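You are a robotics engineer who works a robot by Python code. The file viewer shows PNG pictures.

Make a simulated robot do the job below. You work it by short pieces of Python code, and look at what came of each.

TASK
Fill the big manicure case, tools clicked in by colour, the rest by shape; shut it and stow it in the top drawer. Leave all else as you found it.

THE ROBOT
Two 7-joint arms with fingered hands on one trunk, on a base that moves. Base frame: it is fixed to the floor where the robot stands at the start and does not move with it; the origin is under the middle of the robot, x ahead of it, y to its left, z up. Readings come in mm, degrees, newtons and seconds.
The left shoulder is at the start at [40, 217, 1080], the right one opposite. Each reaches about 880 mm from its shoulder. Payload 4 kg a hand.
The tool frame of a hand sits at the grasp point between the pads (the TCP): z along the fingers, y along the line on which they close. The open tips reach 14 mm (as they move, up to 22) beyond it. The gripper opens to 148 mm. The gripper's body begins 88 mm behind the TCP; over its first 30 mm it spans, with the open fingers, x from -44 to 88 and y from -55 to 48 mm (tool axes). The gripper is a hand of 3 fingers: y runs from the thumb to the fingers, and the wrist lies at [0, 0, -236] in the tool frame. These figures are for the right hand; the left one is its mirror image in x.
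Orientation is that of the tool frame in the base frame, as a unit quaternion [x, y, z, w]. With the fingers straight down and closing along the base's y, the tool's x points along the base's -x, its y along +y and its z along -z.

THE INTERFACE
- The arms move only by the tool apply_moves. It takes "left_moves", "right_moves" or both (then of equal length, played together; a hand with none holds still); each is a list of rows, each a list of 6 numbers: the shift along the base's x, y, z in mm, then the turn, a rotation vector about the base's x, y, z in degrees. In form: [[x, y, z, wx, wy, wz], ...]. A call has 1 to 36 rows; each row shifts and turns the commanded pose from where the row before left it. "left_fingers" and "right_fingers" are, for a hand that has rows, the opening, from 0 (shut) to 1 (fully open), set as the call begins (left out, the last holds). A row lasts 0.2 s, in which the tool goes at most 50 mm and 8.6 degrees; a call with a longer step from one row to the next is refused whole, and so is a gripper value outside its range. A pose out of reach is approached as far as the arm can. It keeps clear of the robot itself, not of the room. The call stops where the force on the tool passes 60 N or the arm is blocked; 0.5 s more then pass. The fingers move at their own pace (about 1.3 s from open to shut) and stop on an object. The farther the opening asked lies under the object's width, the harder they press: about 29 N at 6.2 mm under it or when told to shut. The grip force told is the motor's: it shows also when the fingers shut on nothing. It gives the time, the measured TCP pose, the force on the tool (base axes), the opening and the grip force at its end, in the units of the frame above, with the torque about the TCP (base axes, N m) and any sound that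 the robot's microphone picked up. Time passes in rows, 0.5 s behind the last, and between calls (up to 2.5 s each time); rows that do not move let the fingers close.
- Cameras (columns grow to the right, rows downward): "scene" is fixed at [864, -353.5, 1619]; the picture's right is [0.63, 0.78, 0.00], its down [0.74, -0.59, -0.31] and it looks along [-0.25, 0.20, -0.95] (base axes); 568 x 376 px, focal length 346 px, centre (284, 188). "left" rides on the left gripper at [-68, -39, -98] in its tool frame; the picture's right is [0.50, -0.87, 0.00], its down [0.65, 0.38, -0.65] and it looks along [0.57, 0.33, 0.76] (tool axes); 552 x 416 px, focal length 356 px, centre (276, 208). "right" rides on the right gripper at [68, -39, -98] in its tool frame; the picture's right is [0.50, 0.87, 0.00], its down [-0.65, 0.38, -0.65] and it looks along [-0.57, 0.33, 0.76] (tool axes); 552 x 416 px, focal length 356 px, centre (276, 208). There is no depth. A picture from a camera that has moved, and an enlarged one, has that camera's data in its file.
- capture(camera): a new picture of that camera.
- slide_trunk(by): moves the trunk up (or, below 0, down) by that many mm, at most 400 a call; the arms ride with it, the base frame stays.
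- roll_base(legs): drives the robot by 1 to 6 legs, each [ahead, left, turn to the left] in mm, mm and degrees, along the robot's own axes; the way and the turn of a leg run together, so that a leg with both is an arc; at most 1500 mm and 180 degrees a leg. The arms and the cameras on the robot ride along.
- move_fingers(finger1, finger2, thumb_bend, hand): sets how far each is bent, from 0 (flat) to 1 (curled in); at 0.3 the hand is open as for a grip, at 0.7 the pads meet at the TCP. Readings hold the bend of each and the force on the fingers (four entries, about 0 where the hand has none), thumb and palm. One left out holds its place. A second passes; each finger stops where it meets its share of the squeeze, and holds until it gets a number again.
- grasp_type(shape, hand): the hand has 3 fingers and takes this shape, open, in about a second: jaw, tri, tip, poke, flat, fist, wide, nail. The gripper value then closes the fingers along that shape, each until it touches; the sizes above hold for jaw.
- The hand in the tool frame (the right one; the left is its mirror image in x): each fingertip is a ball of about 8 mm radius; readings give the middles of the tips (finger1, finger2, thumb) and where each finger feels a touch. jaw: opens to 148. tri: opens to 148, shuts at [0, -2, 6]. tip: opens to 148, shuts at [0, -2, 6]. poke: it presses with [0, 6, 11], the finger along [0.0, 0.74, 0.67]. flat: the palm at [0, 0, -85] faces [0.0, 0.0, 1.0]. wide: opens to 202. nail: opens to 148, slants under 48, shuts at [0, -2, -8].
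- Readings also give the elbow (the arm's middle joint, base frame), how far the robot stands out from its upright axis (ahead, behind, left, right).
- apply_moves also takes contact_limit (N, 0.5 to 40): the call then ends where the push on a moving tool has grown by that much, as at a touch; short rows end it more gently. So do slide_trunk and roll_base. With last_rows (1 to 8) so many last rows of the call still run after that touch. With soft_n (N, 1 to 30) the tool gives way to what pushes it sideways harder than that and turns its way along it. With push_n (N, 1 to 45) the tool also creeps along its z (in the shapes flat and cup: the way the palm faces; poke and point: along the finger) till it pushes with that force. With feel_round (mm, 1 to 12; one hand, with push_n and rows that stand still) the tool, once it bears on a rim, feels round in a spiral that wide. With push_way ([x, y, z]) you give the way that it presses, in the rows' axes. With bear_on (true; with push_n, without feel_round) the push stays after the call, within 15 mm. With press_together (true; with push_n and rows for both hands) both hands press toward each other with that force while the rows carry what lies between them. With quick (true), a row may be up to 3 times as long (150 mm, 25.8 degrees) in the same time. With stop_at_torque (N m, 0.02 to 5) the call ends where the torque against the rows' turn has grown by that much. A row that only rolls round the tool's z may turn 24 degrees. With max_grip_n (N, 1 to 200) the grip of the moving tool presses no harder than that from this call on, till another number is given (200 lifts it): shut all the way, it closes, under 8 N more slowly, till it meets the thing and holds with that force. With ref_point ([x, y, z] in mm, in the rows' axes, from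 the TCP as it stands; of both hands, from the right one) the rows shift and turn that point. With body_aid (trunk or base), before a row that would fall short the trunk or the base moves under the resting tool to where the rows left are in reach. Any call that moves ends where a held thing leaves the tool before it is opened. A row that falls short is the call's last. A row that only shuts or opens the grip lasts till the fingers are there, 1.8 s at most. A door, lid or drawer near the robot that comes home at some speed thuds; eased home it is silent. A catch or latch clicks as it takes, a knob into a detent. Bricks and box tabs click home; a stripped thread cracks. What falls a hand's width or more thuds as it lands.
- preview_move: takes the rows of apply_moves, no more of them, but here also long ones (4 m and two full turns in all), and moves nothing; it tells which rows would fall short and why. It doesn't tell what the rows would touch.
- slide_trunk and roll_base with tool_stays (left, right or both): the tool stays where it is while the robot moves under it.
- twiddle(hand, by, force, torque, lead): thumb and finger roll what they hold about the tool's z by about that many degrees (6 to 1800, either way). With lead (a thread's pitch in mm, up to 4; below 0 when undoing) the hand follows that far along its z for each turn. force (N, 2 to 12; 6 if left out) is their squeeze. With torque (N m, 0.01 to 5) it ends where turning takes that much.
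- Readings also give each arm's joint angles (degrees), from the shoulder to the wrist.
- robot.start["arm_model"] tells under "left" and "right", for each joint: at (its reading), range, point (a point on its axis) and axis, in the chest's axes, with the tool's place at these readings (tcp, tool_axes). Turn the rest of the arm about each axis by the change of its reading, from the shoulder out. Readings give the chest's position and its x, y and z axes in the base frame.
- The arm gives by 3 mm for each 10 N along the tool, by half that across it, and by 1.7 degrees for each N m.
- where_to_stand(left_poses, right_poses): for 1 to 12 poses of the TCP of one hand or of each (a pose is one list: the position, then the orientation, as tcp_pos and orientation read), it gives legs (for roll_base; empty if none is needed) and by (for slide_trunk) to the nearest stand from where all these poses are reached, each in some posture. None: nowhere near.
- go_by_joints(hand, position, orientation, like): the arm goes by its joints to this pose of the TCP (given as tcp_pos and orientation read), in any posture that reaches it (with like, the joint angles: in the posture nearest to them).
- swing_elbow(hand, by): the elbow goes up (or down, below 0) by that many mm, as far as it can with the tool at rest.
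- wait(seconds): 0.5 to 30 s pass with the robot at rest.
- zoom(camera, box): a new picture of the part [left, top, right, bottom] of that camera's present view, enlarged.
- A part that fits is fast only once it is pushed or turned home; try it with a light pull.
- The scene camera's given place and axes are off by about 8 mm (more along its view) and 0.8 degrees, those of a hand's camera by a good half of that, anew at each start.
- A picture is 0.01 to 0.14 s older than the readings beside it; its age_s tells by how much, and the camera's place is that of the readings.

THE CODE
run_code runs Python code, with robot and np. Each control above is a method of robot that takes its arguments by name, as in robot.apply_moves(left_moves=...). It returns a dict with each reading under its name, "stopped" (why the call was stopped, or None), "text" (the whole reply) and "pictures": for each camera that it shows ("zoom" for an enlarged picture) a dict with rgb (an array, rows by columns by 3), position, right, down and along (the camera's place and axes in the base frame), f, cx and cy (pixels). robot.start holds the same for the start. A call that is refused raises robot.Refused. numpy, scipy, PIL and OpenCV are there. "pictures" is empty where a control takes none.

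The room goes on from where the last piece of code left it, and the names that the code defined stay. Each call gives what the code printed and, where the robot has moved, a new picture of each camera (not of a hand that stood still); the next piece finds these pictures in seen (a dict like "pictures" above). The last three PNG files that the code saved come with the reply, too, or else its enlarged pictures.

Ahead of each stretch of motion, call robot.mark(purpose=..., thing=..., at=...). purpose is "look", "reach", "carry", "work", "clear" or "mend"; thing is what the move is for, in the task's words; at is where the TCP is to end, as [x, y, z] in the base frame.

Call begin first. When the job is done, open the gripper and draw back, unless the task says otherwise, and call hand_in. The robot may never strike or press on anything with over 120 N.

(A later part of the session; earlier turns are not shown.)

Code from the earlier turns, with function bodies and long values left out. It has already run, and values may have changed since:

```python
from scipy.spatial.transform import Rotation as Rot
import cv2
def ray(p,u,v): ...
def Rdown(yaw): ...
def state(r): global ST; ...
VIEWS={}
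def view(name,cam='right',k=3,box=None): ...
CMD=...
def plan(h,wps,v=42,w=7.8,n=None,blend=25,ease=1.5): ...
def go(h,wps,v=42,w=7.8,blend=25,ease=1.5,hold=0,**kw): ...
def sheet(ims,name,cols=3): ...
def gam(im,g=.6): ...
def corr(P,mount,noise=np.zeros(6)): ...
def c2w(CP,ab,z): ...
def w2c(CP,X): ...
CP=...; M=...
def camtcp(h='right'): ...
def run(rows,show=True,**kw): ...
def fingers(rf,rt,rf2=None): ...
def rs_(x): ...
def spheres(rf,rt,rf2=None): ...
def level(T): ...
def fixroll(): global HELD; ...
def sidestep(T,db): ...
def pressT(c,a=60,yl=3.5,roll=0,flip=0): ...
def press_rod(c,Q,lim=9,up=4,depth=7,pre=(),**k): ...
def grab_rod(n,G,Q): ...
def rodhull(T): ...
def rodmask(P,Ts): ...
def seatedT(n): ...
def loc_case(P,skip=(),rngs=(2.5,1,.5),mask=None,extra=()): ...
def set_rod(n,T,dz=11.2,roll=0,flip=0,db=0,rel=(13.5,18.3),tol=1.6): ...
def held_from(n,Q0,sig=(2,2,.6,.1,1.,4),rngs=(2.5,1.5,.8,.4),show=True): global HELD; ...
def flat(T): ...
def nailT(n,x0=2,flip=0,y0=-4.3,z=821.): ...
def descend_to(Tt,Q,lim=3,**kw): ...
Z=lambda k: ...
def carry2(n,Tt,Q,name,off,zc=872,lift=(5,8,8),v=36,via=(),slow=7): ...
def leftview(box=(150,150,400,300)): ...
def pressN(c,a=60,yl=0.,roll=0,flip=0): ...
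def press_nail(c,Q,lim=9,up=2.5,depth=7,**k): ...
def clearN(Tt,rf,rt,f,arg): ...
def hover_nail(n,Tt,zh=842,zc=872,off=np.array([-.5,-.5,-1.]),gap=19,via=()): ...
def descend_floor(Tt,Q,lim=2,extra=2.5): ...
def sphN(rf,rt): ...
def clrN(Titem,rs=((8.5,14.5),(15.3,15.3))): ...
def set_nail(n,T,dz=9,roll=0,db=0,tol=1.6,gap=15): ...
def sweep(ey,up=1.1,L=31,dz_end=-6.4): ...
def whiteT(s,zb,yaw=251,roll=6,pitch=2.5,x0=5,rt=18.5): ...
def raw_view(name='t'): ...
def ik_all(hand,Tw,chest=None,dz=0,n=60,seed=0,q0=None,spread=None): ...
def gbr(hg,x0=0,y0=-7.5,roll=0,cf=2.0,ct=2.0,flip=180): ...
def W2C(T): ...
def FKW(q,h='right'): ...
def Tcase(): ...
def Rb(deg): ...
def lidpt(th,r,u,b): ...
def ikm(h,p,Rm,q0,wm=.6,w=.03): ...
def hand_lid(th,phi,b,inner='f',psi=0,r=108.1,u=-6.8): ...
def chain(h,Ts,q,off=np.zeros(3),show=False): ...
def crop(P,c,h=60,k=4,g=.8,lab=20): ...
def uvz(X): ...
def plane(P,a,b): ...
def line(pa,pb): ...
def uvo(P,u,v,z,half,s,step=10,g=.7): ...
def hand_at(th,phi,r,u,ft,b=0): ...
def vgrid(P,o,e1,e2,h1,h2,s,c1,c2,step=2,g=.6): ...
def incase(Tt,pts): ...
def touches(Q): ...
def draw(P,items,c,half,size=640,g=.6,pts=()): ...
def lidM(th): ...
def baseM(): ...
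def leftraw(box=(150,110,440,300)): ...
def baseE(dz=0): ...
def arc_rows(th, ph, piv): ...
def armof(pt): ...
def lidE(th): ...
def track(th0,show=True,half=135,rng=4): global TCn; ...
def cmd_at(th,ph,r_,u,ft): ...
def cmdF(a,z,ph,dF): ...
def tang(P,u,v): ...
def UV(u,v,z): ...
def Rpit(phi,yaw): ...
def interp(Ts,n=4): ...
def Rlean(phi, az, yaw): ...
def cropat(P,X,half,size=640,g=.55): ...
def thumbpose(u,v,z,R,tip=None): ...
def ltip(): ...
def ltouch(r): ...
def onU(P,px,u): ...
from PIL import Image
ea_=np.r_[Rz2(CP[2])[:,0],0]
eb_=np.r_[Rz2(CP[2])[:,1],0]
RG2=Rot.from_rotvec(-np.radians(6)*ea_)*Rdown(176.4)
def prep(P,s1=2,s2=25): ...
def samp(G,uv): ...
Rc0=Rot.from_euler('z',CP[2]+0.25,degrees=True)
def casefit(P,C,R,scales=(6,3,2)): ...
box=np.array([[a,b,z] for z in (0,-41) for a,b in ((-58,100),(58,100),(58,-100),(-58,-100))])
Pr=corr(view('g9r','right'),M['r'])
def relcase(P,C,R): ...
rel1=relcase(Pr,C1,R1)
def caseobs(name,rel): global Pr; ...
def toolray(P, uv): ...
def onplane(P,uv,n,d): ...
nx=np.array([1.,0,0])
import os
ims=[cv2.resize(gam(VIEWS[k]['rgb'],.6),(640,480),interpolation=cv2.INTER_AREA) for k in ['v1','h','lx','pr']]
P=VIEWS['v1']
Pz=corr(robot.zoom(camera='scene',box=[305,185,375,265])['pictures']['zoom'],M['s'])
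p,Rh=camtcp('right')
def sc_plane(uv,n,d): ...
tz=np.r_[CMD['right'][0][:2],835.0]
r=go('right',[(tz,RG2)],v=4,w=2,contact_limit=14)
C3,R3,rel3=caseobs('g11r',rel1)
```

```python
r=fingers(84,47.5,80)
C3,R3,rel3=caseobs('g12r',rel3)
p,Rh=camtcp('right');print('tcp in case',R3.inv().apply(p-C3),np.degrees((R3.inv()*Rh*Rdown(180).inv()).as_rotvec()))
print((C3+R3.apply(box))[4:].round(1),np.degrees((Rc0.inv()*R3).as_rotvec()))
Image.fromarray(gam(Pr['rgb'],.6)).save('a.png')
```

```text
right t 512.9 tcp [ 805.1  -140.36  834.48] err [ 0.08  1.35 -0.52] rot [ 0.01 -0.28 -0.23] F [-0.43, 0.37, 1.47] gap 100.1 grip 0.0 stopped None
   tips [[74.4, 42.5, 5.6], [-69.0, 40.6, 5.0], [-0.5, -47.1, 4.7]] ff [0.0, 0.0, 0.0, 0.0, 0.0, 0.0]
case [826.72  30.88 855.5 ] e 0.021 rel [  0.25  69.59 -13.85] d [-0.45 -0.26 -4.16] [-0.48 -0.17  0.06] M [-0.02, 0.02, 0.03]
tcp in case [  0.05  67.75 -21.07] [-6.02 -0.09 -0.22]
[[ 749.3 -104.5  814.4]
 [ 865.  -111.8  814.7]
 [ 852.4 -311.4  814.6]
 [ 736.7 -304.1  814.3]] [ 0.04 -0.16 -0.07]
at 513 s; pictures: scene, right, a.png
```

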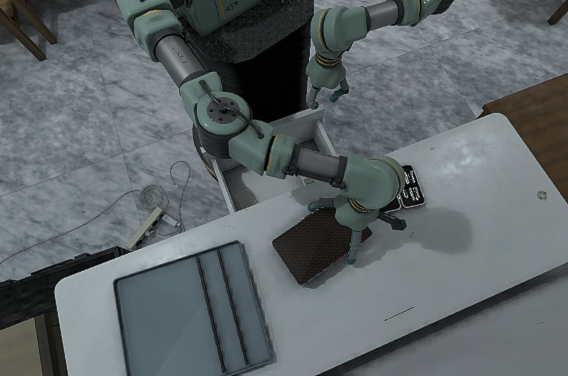

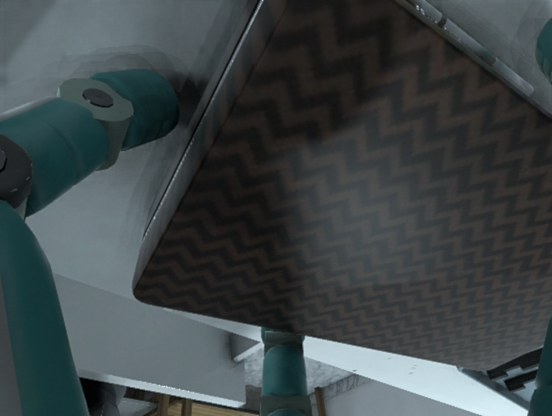

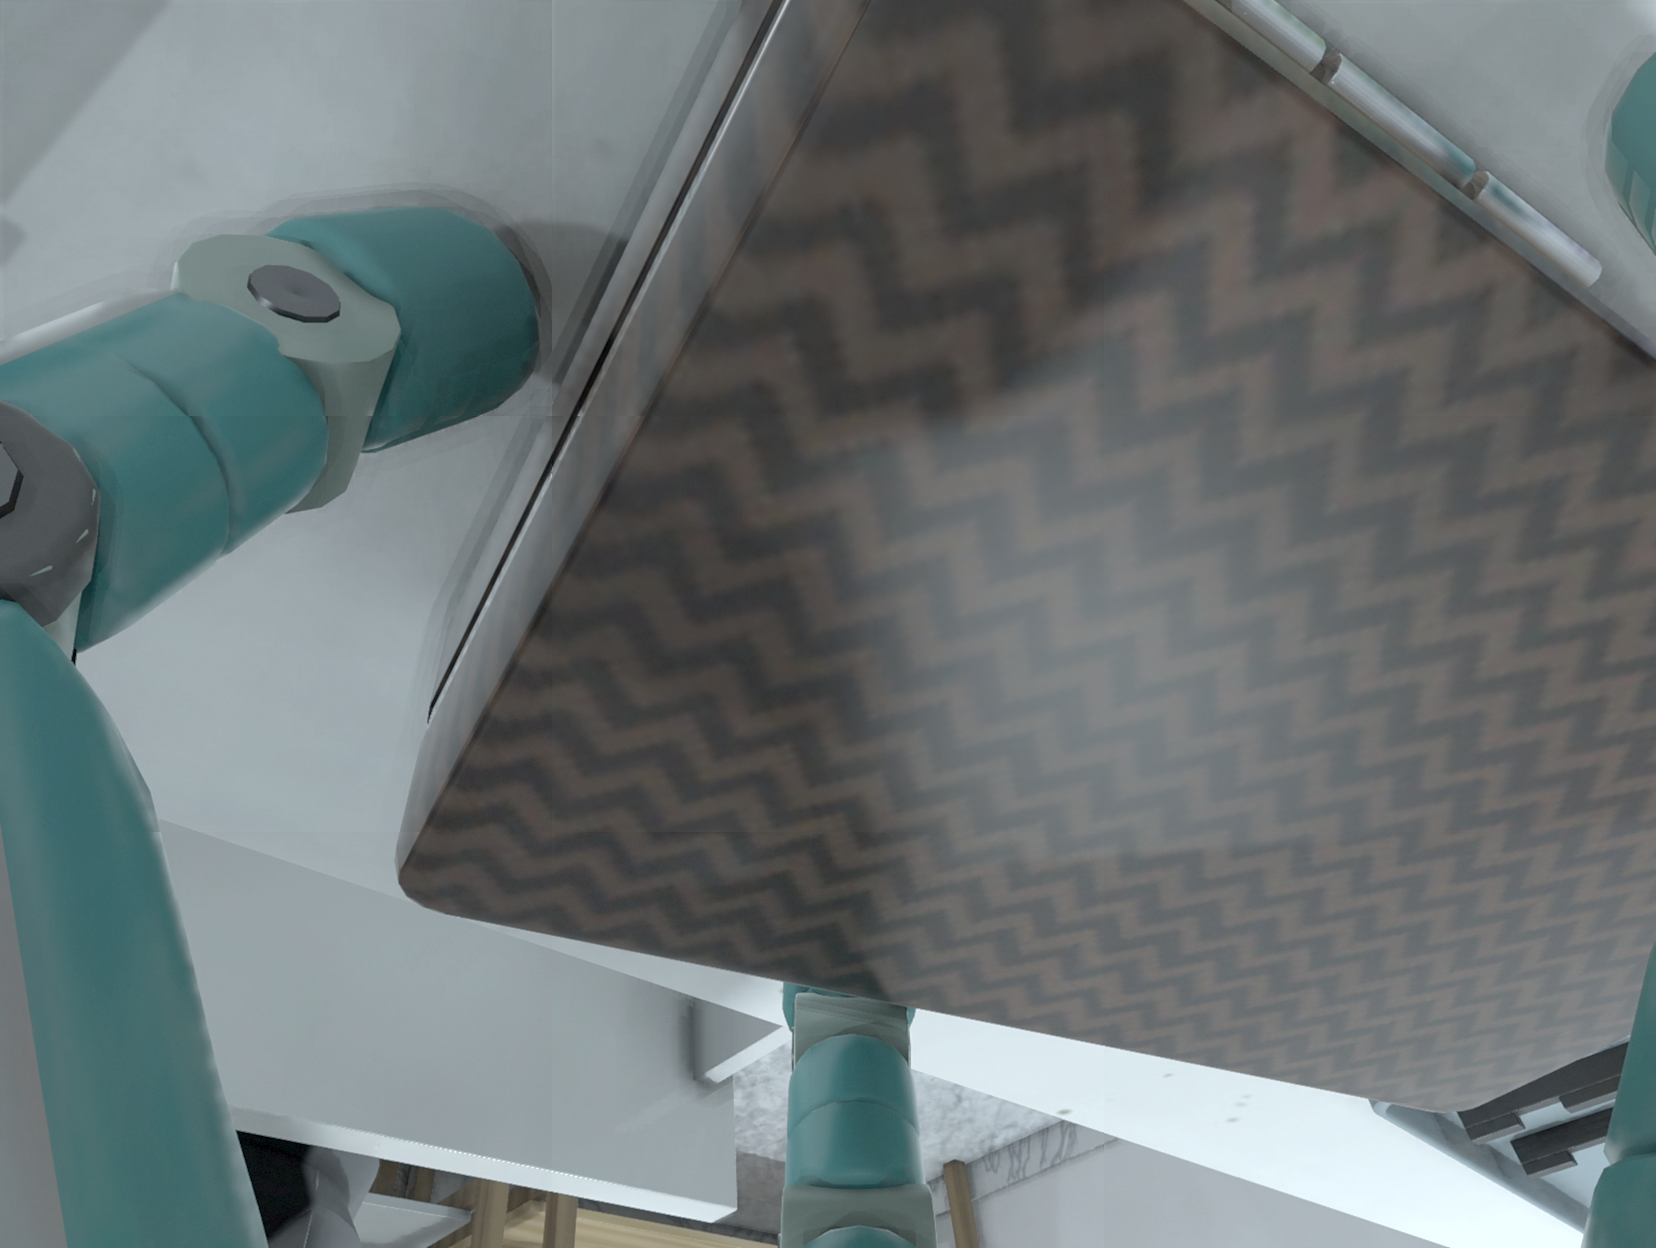

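```python
RG3=Rot.from_rotvec(-np.radians(2)*eb_)*Rot.from_rotvec(-np.radians(2)*ea_)*Rdown(176.5)
d=R3.apply(np.array([-2.5,63.2,-24.7])-R3.inv().apply(p-C3))
robot.mark(purpose='mend',thing='big manicure case',at=(p+d).tolist())
r=go('right',[(CMD['right'][0]+d,RG3)],v=3,w=1.6,contact_limit=3,max_grip_n=200)
C3,R3,rel3=caseobs('g13r',relcase(None,C3,R3))
p,Rh=camtcp('right');print('tcp in case',R3.inv().apply(p-C3),np.degrees((R3.inv()*Rh*Rdown(180).inv()).as_rotvec()))
print('tips in case',R3.inv().apply(p+Rh.apply(np.array(ST['right_fingertips']))-C3))
Image.fromarray(gam(Pr['rgb'],.6)).save('a.png')
```

```text
right t 514.9 tcp [ 802.04 -143.86  831.39] err [0. 0. 0.] rot [ 0.05 -0.09  0.38] F [2.2, 1.1, 0.4] gap 96.9 grip 1.0 stopped stopped in row 5 (right hand): the force on the tool changed by as much as was asked; the commanded pose now lies on the row's line, as far along as the tool got
   tips [[68.7, 41.1, 5.8], [-70.4, 40.1, 5.7], [-0.2, -45.8, 5.1]] ff [1.5, 0.0, 0.1, 0.0, 0.1, 0.0]
  >> right_touch: [[60.0, 38.7, -17.7], -, -]
  >> stopped in row 5 (right hand): the force on the tool changed by as much as was asked; the commanded pose now lies on the row's line, as far along as the tool got
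case [825.02  30.53 855.11] e 0.051 rel [  1.3   64.82 -21.48] d [-1.75 -0.07  0.33] [-0.11  0.24 -0.03] M [-0.03, 0.0, 0.05]
tcp in case [ -0.99  64.07 -23.64] [-1.88 -2.17  0.49]
tips in case [[ 68.2   23.43 -25.49]
 [-70.8   23.16 -30.67]
 [ -1.36 109.67 -30.25]]
at 515 s; pictures: scene, right, a.png
```

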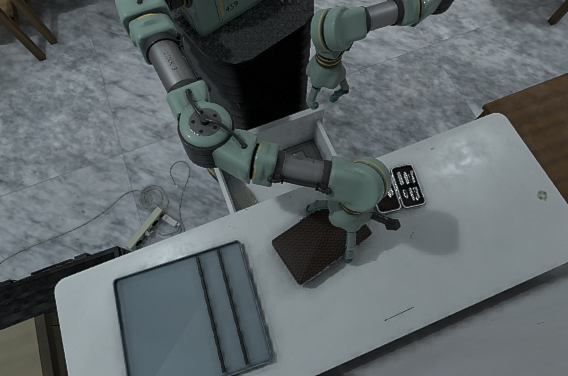

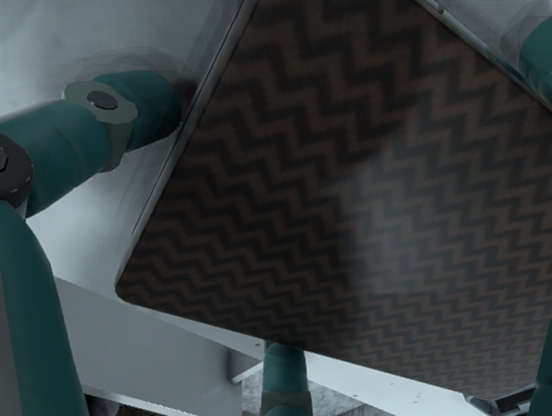

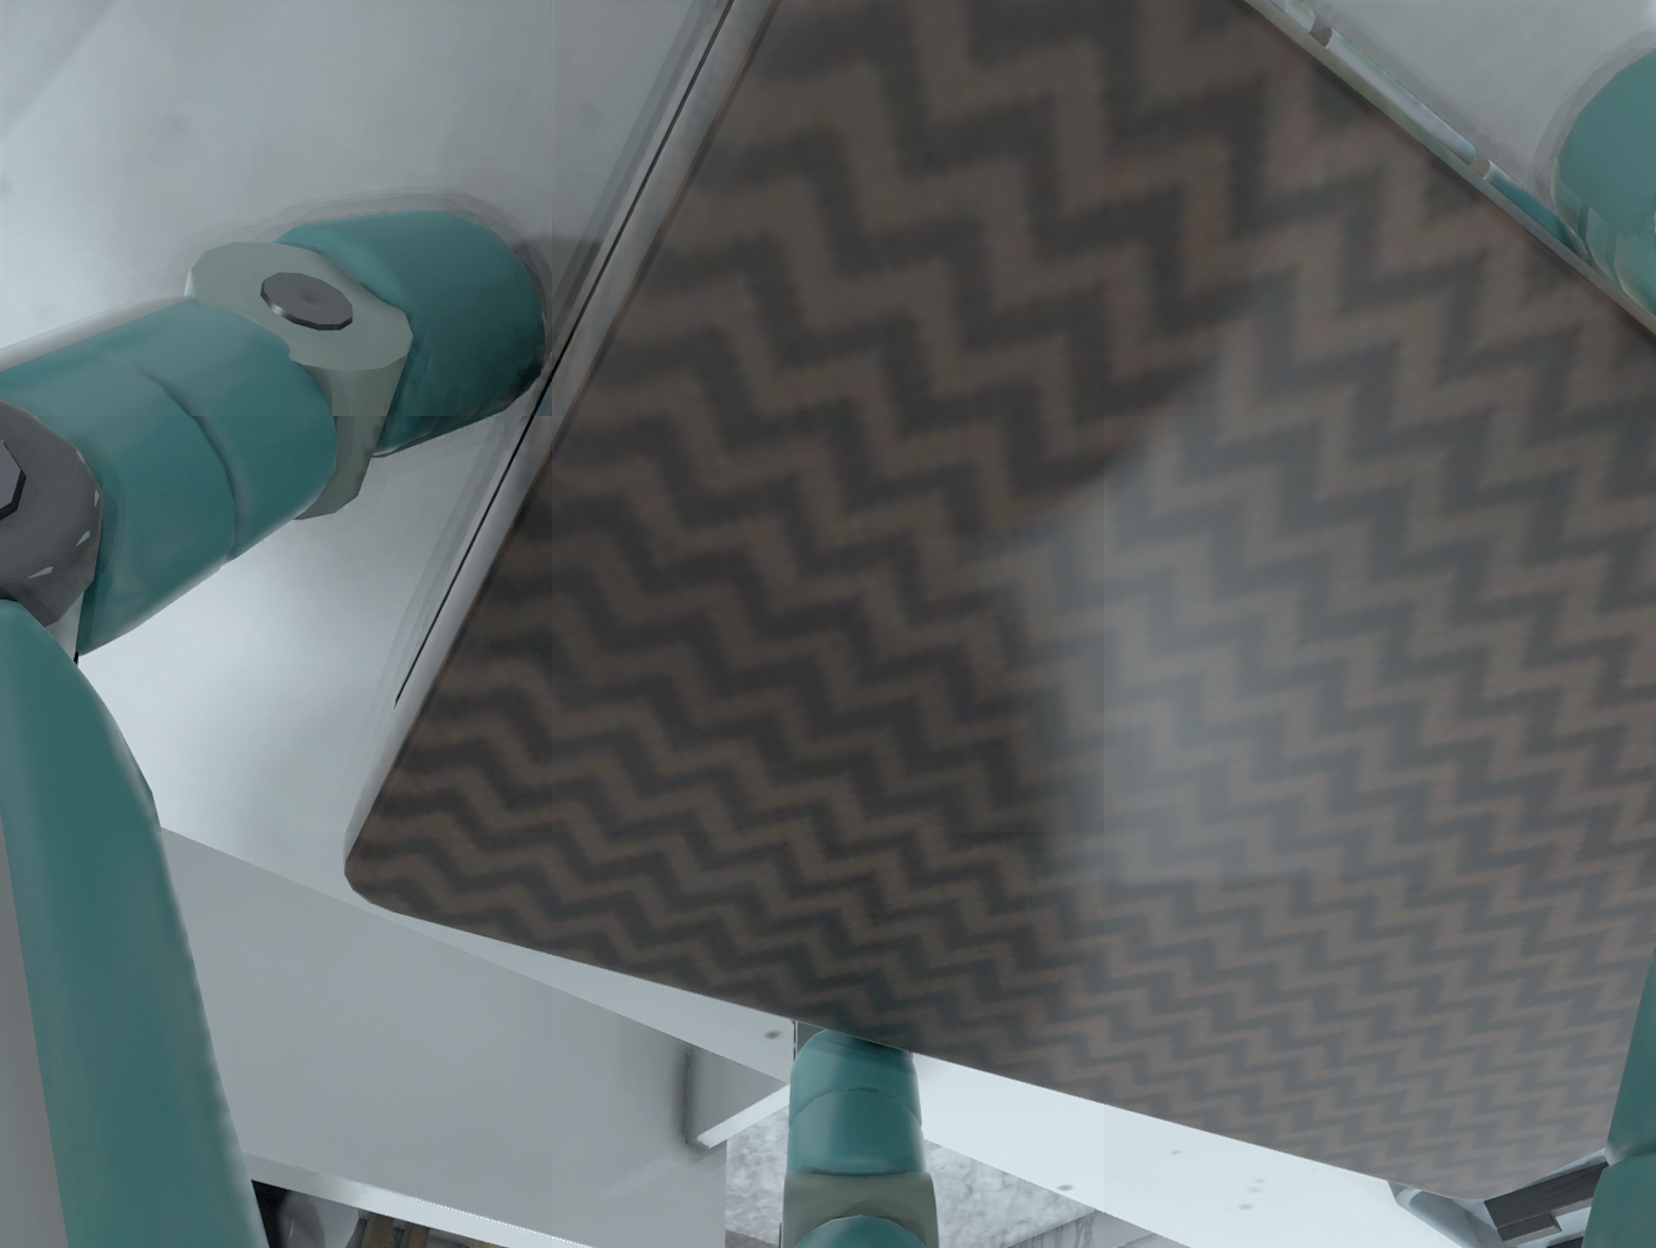

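```python
robot.mark(purpose='reach',thing='big manicure case',at=p.tolist())
r=fingers(18,None)
def report(name):
    global C3,R3,rel3
    C3,R3,rel3=caseobs(name,rel3)
    p,Rh=camtcp('right');print('tcp in case',R3.inv().apply(p-C3),np.degrees((R3.inv()*Rh*Rdown(180).inv()).as_rotvec()),'case rot',np.degrees((Rc0.inv()*R3).as_rotvec()))
    print('tips in case',R3.inv().apply(p+Rh.apply(np.array(ST['right_fingertips']))-C3))
    print([l for l in ST['text'].split('\n') if 'right_touch' in l or 'heard' in l])
    Image.fromarray(gam(Pr['rgb'],.6)).save('a.png')
report('g14r')
```

```text
right t 516.2 tcp [ 799.91 -143.21  831.14] err [-2.13  0.65 -0.25] rot [-0.59  0.94 -0.16] F [-0.84, -0.59, 0.63] gap 102.0 grip 9.1 stopped None
   tips [[78.5, 42.4, 2.4], [-55.1, 32.3, 10.0], [0.0, -44.6, 2.8]] ff [5.1, 9.1, 0.1, 0.0, 4.4, 0.1]
  >> right_touch: [[67.3, 39.5, -19.6], [-49.7, 31.8, 10.0], [-0.3, -38.9, 3.6]]
case [821.12  31.43 854.76] e 0.105 rel [  0.05  63.82 -20.68] d [-1.24 -0.99  0.8 ] [-0.6  -4.84 -0.82] M [-0.12, 0.34, -0.07]
tcp in case [ -2.56  63.33 -22.  ] [-1.24  2.65  1.37] case rot [-1.41 -3.77 -1.42]
tips in case [[ 76.76  22.74 -27.15]
 [-57.26  29.54 -28.74]
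 [ -3.78 107.85 -25.73]]
['right_touch: [[67.3, 39.5, -19.6], [-49.7, 31.8, 10.0], [-0.3, -38.9, 3.6]]']
at 516 s; pictures: scene, right, a.png
```

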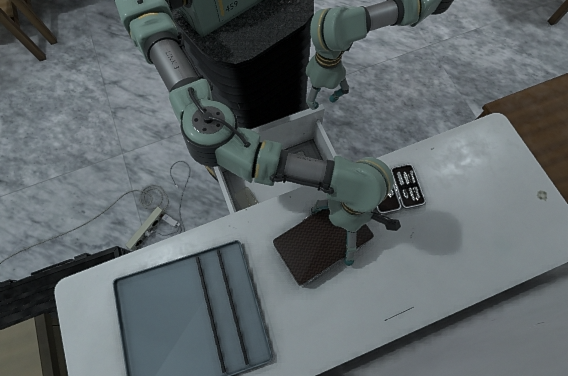

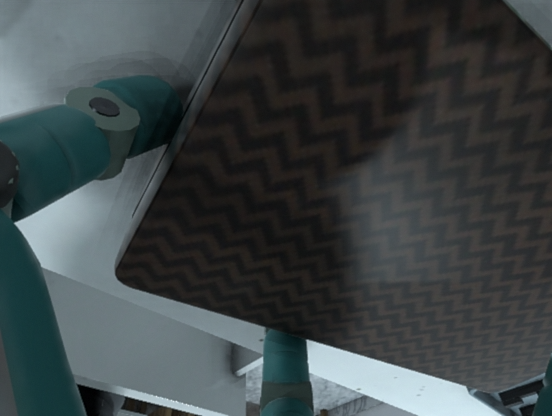

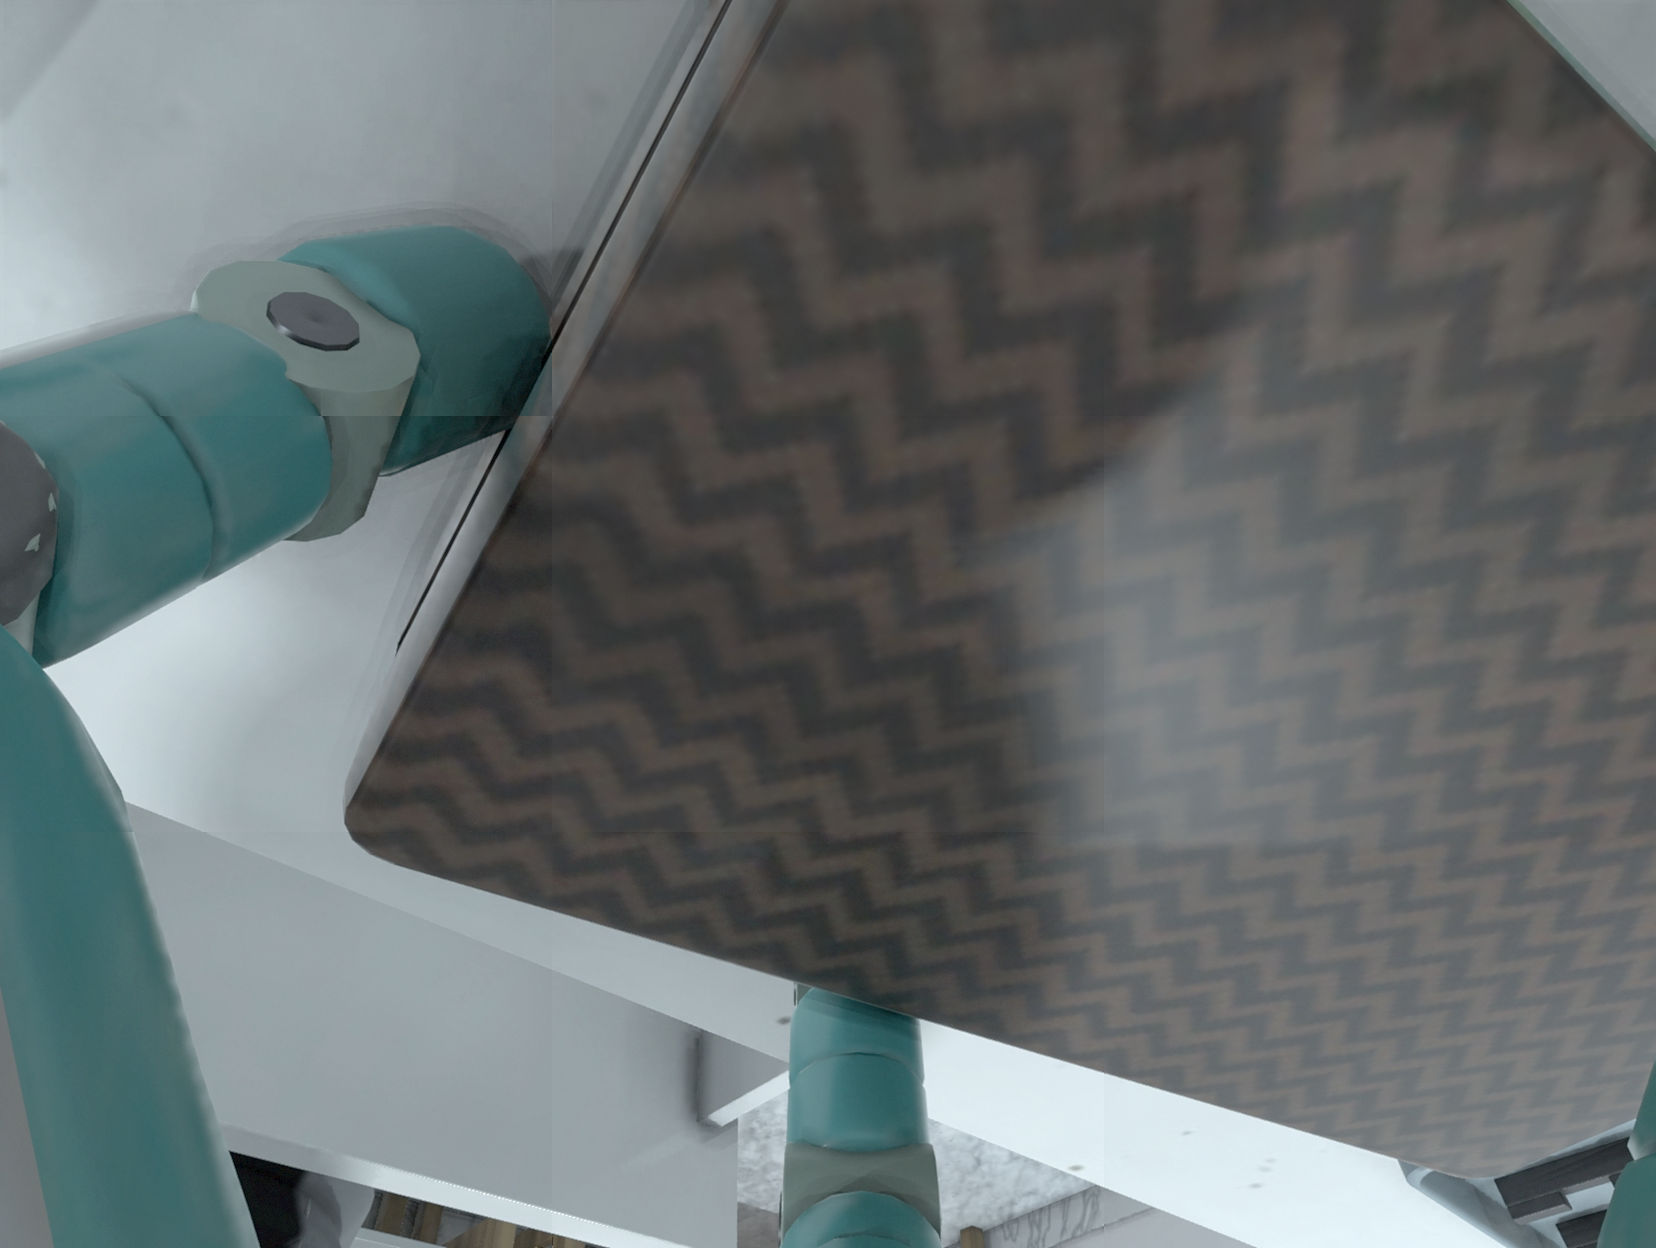

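```python
def casefit2(P,C,R,das=(-8,0,8),dbs=(-5,0,5),yaws=(0,)):
    out=[]
    for da in das:
        for db in dbs:
            for yw in yaws:
                c_,r_,e,s=casefit(P,C+R.apply([da,db,0]),R*Rot.from_euler('z',yw,degrees=True),scales=(6,3));out.append((e,c_,r_))
    e,c_,r_=min(out,key=lambda t:t[0]);c_,r_,e,s=casefit(P,c_,r_,scales=(2,));return c_,r_,e
C3,R3,e=casefit2(Pr,c2w(CP,[-59,-21],855)[0],Rc0,das=(3,6,9),dbs=(0,),yaws=(-2,0,2))
p,Rh=camtcp('right');rel3=relcase(None,C3,R3)
print(e,w2c(CP,C3),C3[2],'tcp in case',R3.inv().apply(p-C3),np.degrees((R3.inv()*Rh*Rdown(180).inv()).as_rotvec()),'case rot',np.degrees((Rc0.inv()*R3).as_rotvec()))
print('tips in case',R3.inv().apply(p+Rh.apply(np.array(ST['right_fingertips']))-C3))
print((C3+R3.apply(box))[4:].round(1))
z=robot.zoom(camera='scene',box=[255,185,395,278])['pictures']['zoom']
Image.fromarray(gam(z['rgb'],.6)).resize((1136,752),Image.BICUBIC).save('a.png')
```

```text
0.04300073337153347 [[-57.1  -18.13]] 855.8851837162746 tcp in case [ -9.68  62.81 -24.54] [-2.44 -1.2   2.07] case rot [-0.2   0.06 -2.2 ]
tips in case [[ 70.32  23.25 -23.53]
 [-63.36  28.12 -34.25]
 [-11.21 107.22 -29.25]]
[[ 755.5 -101.4  814.6]
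 [ 871.  -113.   814.5]
 [ 850.9 -312.   815.2]
 [ 735.5 -300.4  815.3]]
at 516 s; pictures: a.png
```

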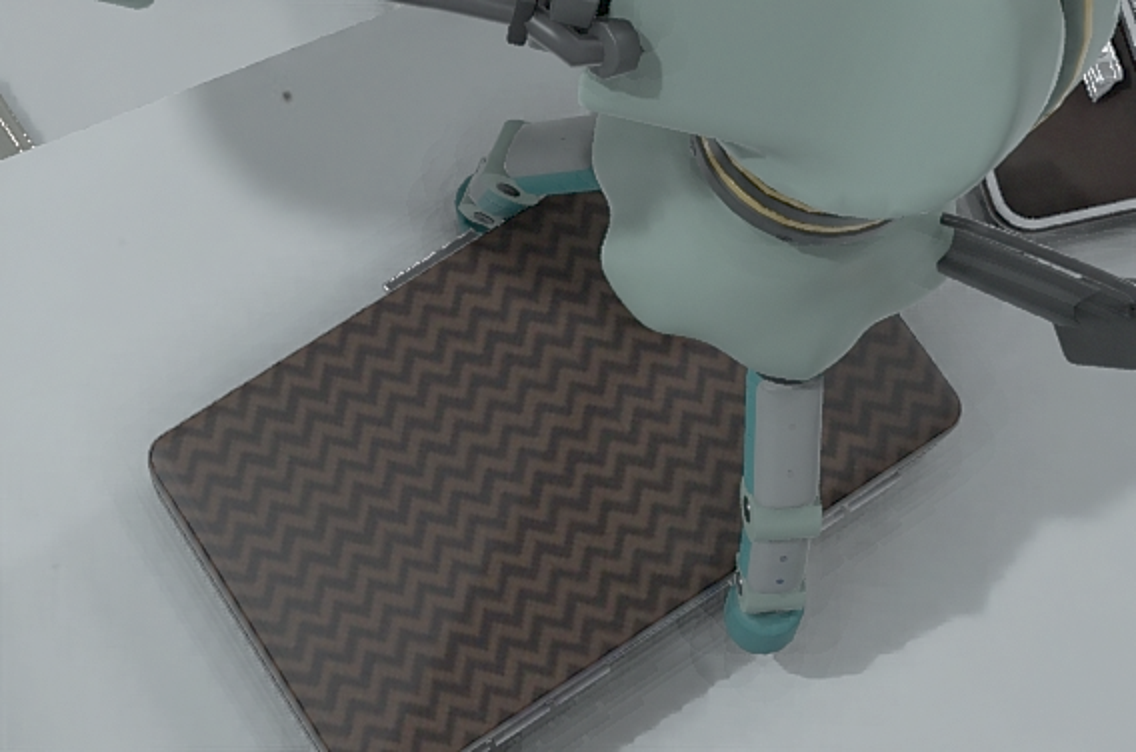

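```python
robot.mark(purpose='mend',thing='big manicure case',at=p.tolist())
r=fingers(84,48,83)
Pr=corr(view('g15r','right'),M['r'])
C3,R3,e=casefit2(Pr,C3,R3,das=(-6,-3,0),dbs=(0,),yaws=(0,1.5))
def rep():
    global rel3,p,Rh
    p,Rh=camtcp('right');rel3=relcase(None,C3,R3)
    print('case',w2c(CP,C3),C3[2],'tcp in case',R3.inv().apply(p-C3),np.degrees((R3.inv()*Rh*Rdown(180).inv()).as_rotvec()),'case rot',np.degrees((Rc0.inv()*R3).as_rotvec()))
    print('tips in case',R3.inv().apply(p+Rh.apply(np.array(ST['right_fingertips']))-C3))
    Image.fromarray(gam(Pr['rgb'],.6)).save('a.png')
print(e);rep()
```

```text
right t 517.1 tcp [ 802.05 -143.27  832.46] err [0.01 0.59 1.07] rot [-0.55  0.4  -0.13] F [1.45, -0.25, 1.72] gap 105.3 grip 4.9 stopped None
   tips [[76.6, 43.5, 3.3], [-62.7, 35.9, 9.7], [-0.6, -48.0, 6.3]] ff [5.3, 3.6, 0.0, 0.1, 0.0, 0.1]
  >> right_touch: [[64.2, 40.3, -17.7], [-50.7, 34.2, -19.3], -]
0.05294537716742531
case [[-57.24 -17.96]] 855.4995069423543 tcp in case [ -7.38  62.78 -22.85] [-2.37 -1.73  2.08] case rot [-0.18  0.06 -2.19]
tips in case [[ 70.79  22.04 -22.06]
 [-68.43  24.23 -32.88]
 [ -9.49 110.43 -31.17]]
at 517 s; pictures: scene, a.png
```

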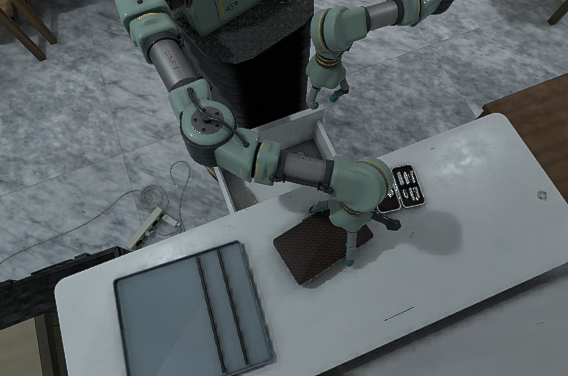

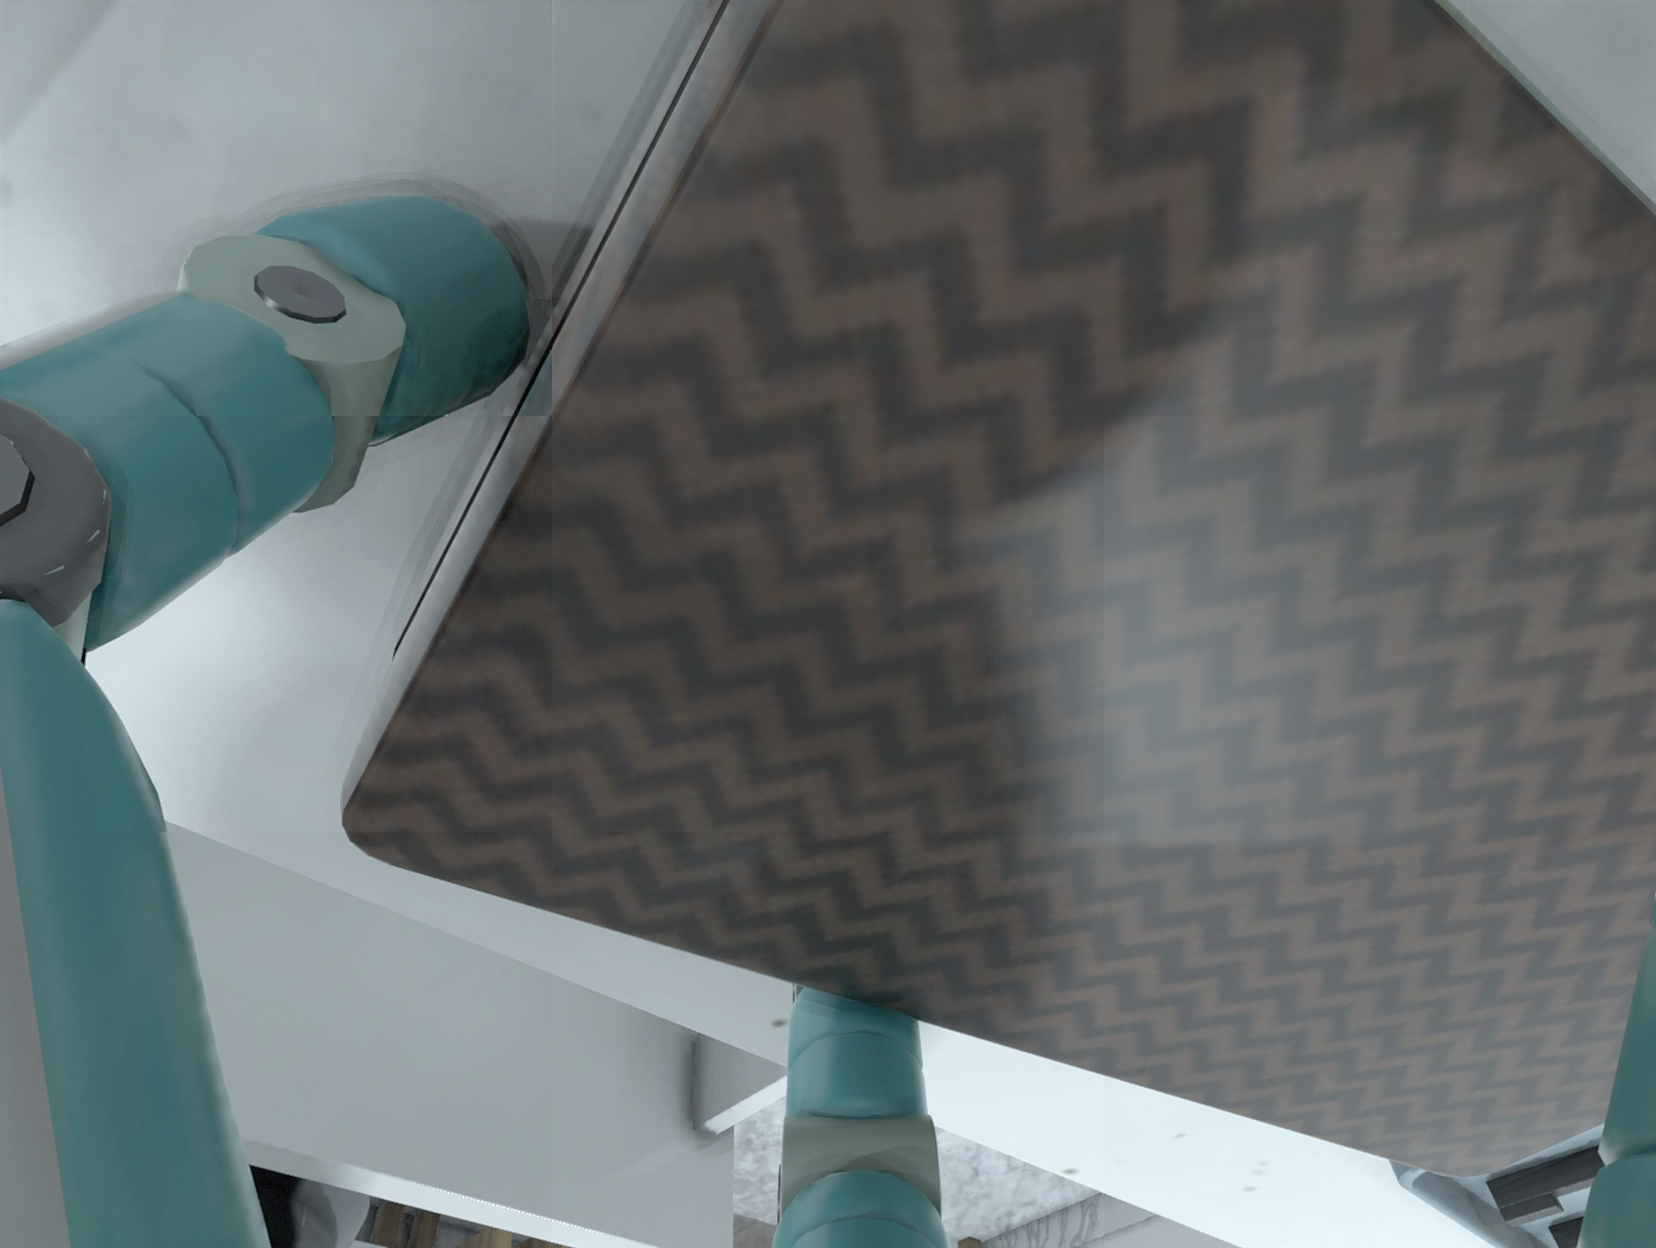

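```python
yawc=np.degrees(np.arctan2(*R3.apply([1,0,0])[[1,0]]))
Rcz=Rot.from_euler('z',yawc,degrees=True)
Rtar=Rcz*Rot.from_rotvec(np.radians([-2,-1,0]))*Rdown(180)
print(np.degrees((CMD['right'][1]*Rh.inv()).as_rotvec()),np.degrees((Rtar*CMD['right'][1].inv()).as_rotvec()))
d=Rcz.apply(np.array([-0.3,63.2,-24.2])-R3.inv().apply(p-C3))
# the hand is pushed aside by about 0.7 mm by the finger's touch; that gives back by itself
d=d+np.array([0.5,0,0.4])
rows=np.r_[np.zeros((4,6)),plan('right',[(CMD['right'][0]+d,Rtar)],v=2.2,w=1)]
robot.mark(purpose='mend',thing='big manicure case',at=(p+d).tolist())
r=run({'right':rows})
Pr=corr(view('g16r','right'),M['r'])
C3,R3,e=casefit2(Pr,C3,R3,das=(-4,0,3),dbs=(0,),yaws=(0,));print(e);rep()
```

```text
[ 0.55 -0.4   0.13] [ 0.09  0.99 -2.21]
right t 519.4 tcp [ 809.04 -142.9   831.82] err [-0.58  1.25  1.38] rot [-0.38  0.03 -0.18] F [-2.9, -0.3, 3.0] gap 102.4 grip 4.6 stopped None
   tips [[74.6, 43.5, 3.1], [-68.0, 40.8, 9.2], [-0.2, -46.8, 6.1]] ff [3.8, 5.8, 0.0, 0.0, 0.0, 0.0]
  >> right_touch: [[61.7, 39.4, -19.1], [-53.6, 36.5, -20.7], -]
0.056143443292726296
case [[-54.49 -17.76]] 854.9273889277011 tcp in case [ -3.52  63.5  -23.03] [-2.3  -1.07  0.11] case rot [-0.07  0.06 -2.48]
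tips in case [[ 71.19  20.09 -22.99]
 [-71.27  22.21 -31.85]
 [ -3.68 110.02 -31.01]]
at 519 s; pictures: scene, right, a.png
```

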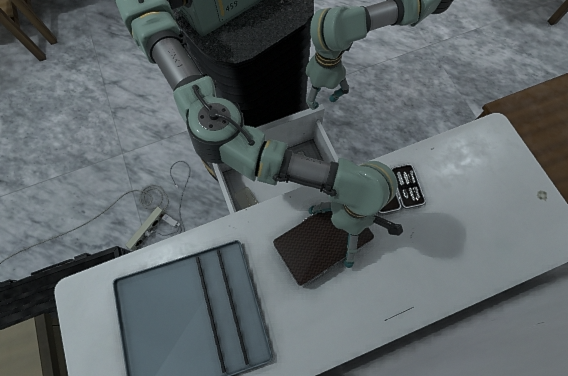

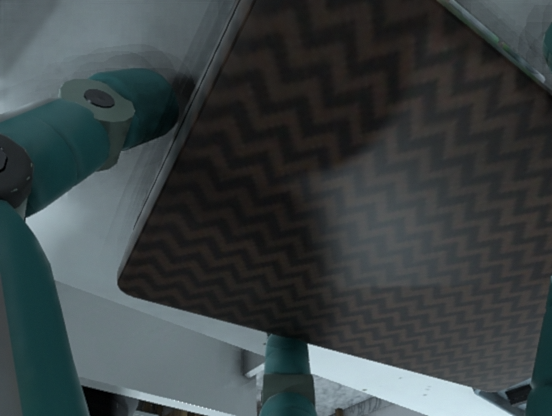

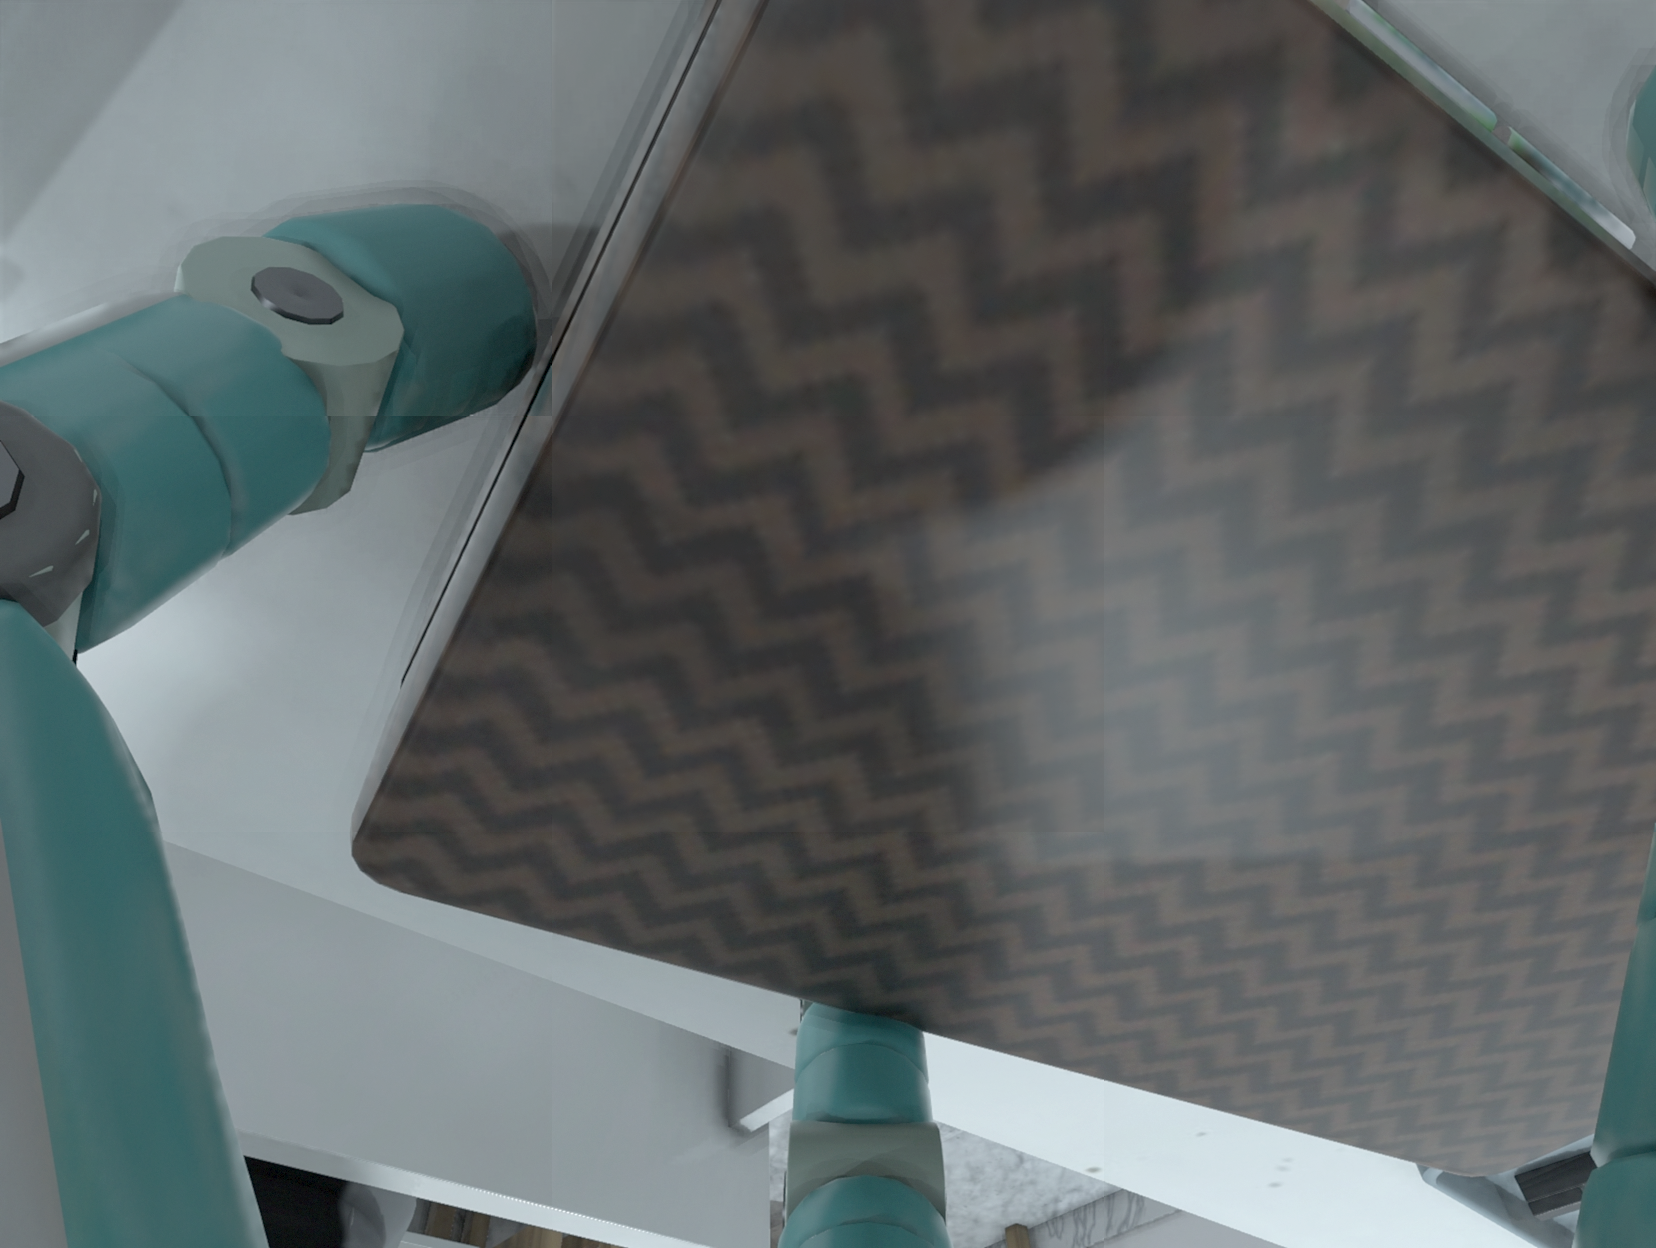

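```python
r=fingers(96,None,96)
Pr=corr(view('g17r','right'),M['r'])
C3,R3,e=casefit2(Pr,C3,R3,das=(-3,0,3),dbs=(0,),yaws=(0,));print(e,ST['right_bend']);rep()
```

```text
right t 520.9 tcp [ 807.7  -143.23  831.1 ] err [-1.92  0.92  0.66] rot [-0.16  0.29 -0.02] F [-0.52, 0.87, 0.32] gap 101.2 grip 0.7 stopped None
   tips [[78.9, 45.2, 1.3], [-77.6, 45.6, 4.0], [0.0, -41.1, 0.7]] ff [0.0, 0.0, 0.1, 0.0, 1.8, 0.1]
  >> right_touch: [-, -, [0.0, -34.2, 1.9]]
0.08825513347770096 [0.23, 0.23, 0.47]
case [[-56.03 -14.01]] 856.3199625654364 tcp in case [ -3.09  59.21 -25.19] [-2.24 -0.59  0.17] case rot [ 0.06 -0.16 -2.37]
tips in case [[ 75.94  14.24 -23.91]
 [-80.52  13.25 -28.19]
 [ -3.19 100.25 -27.5 ]]
at 521 s; pictures: scene, right, a.png
```

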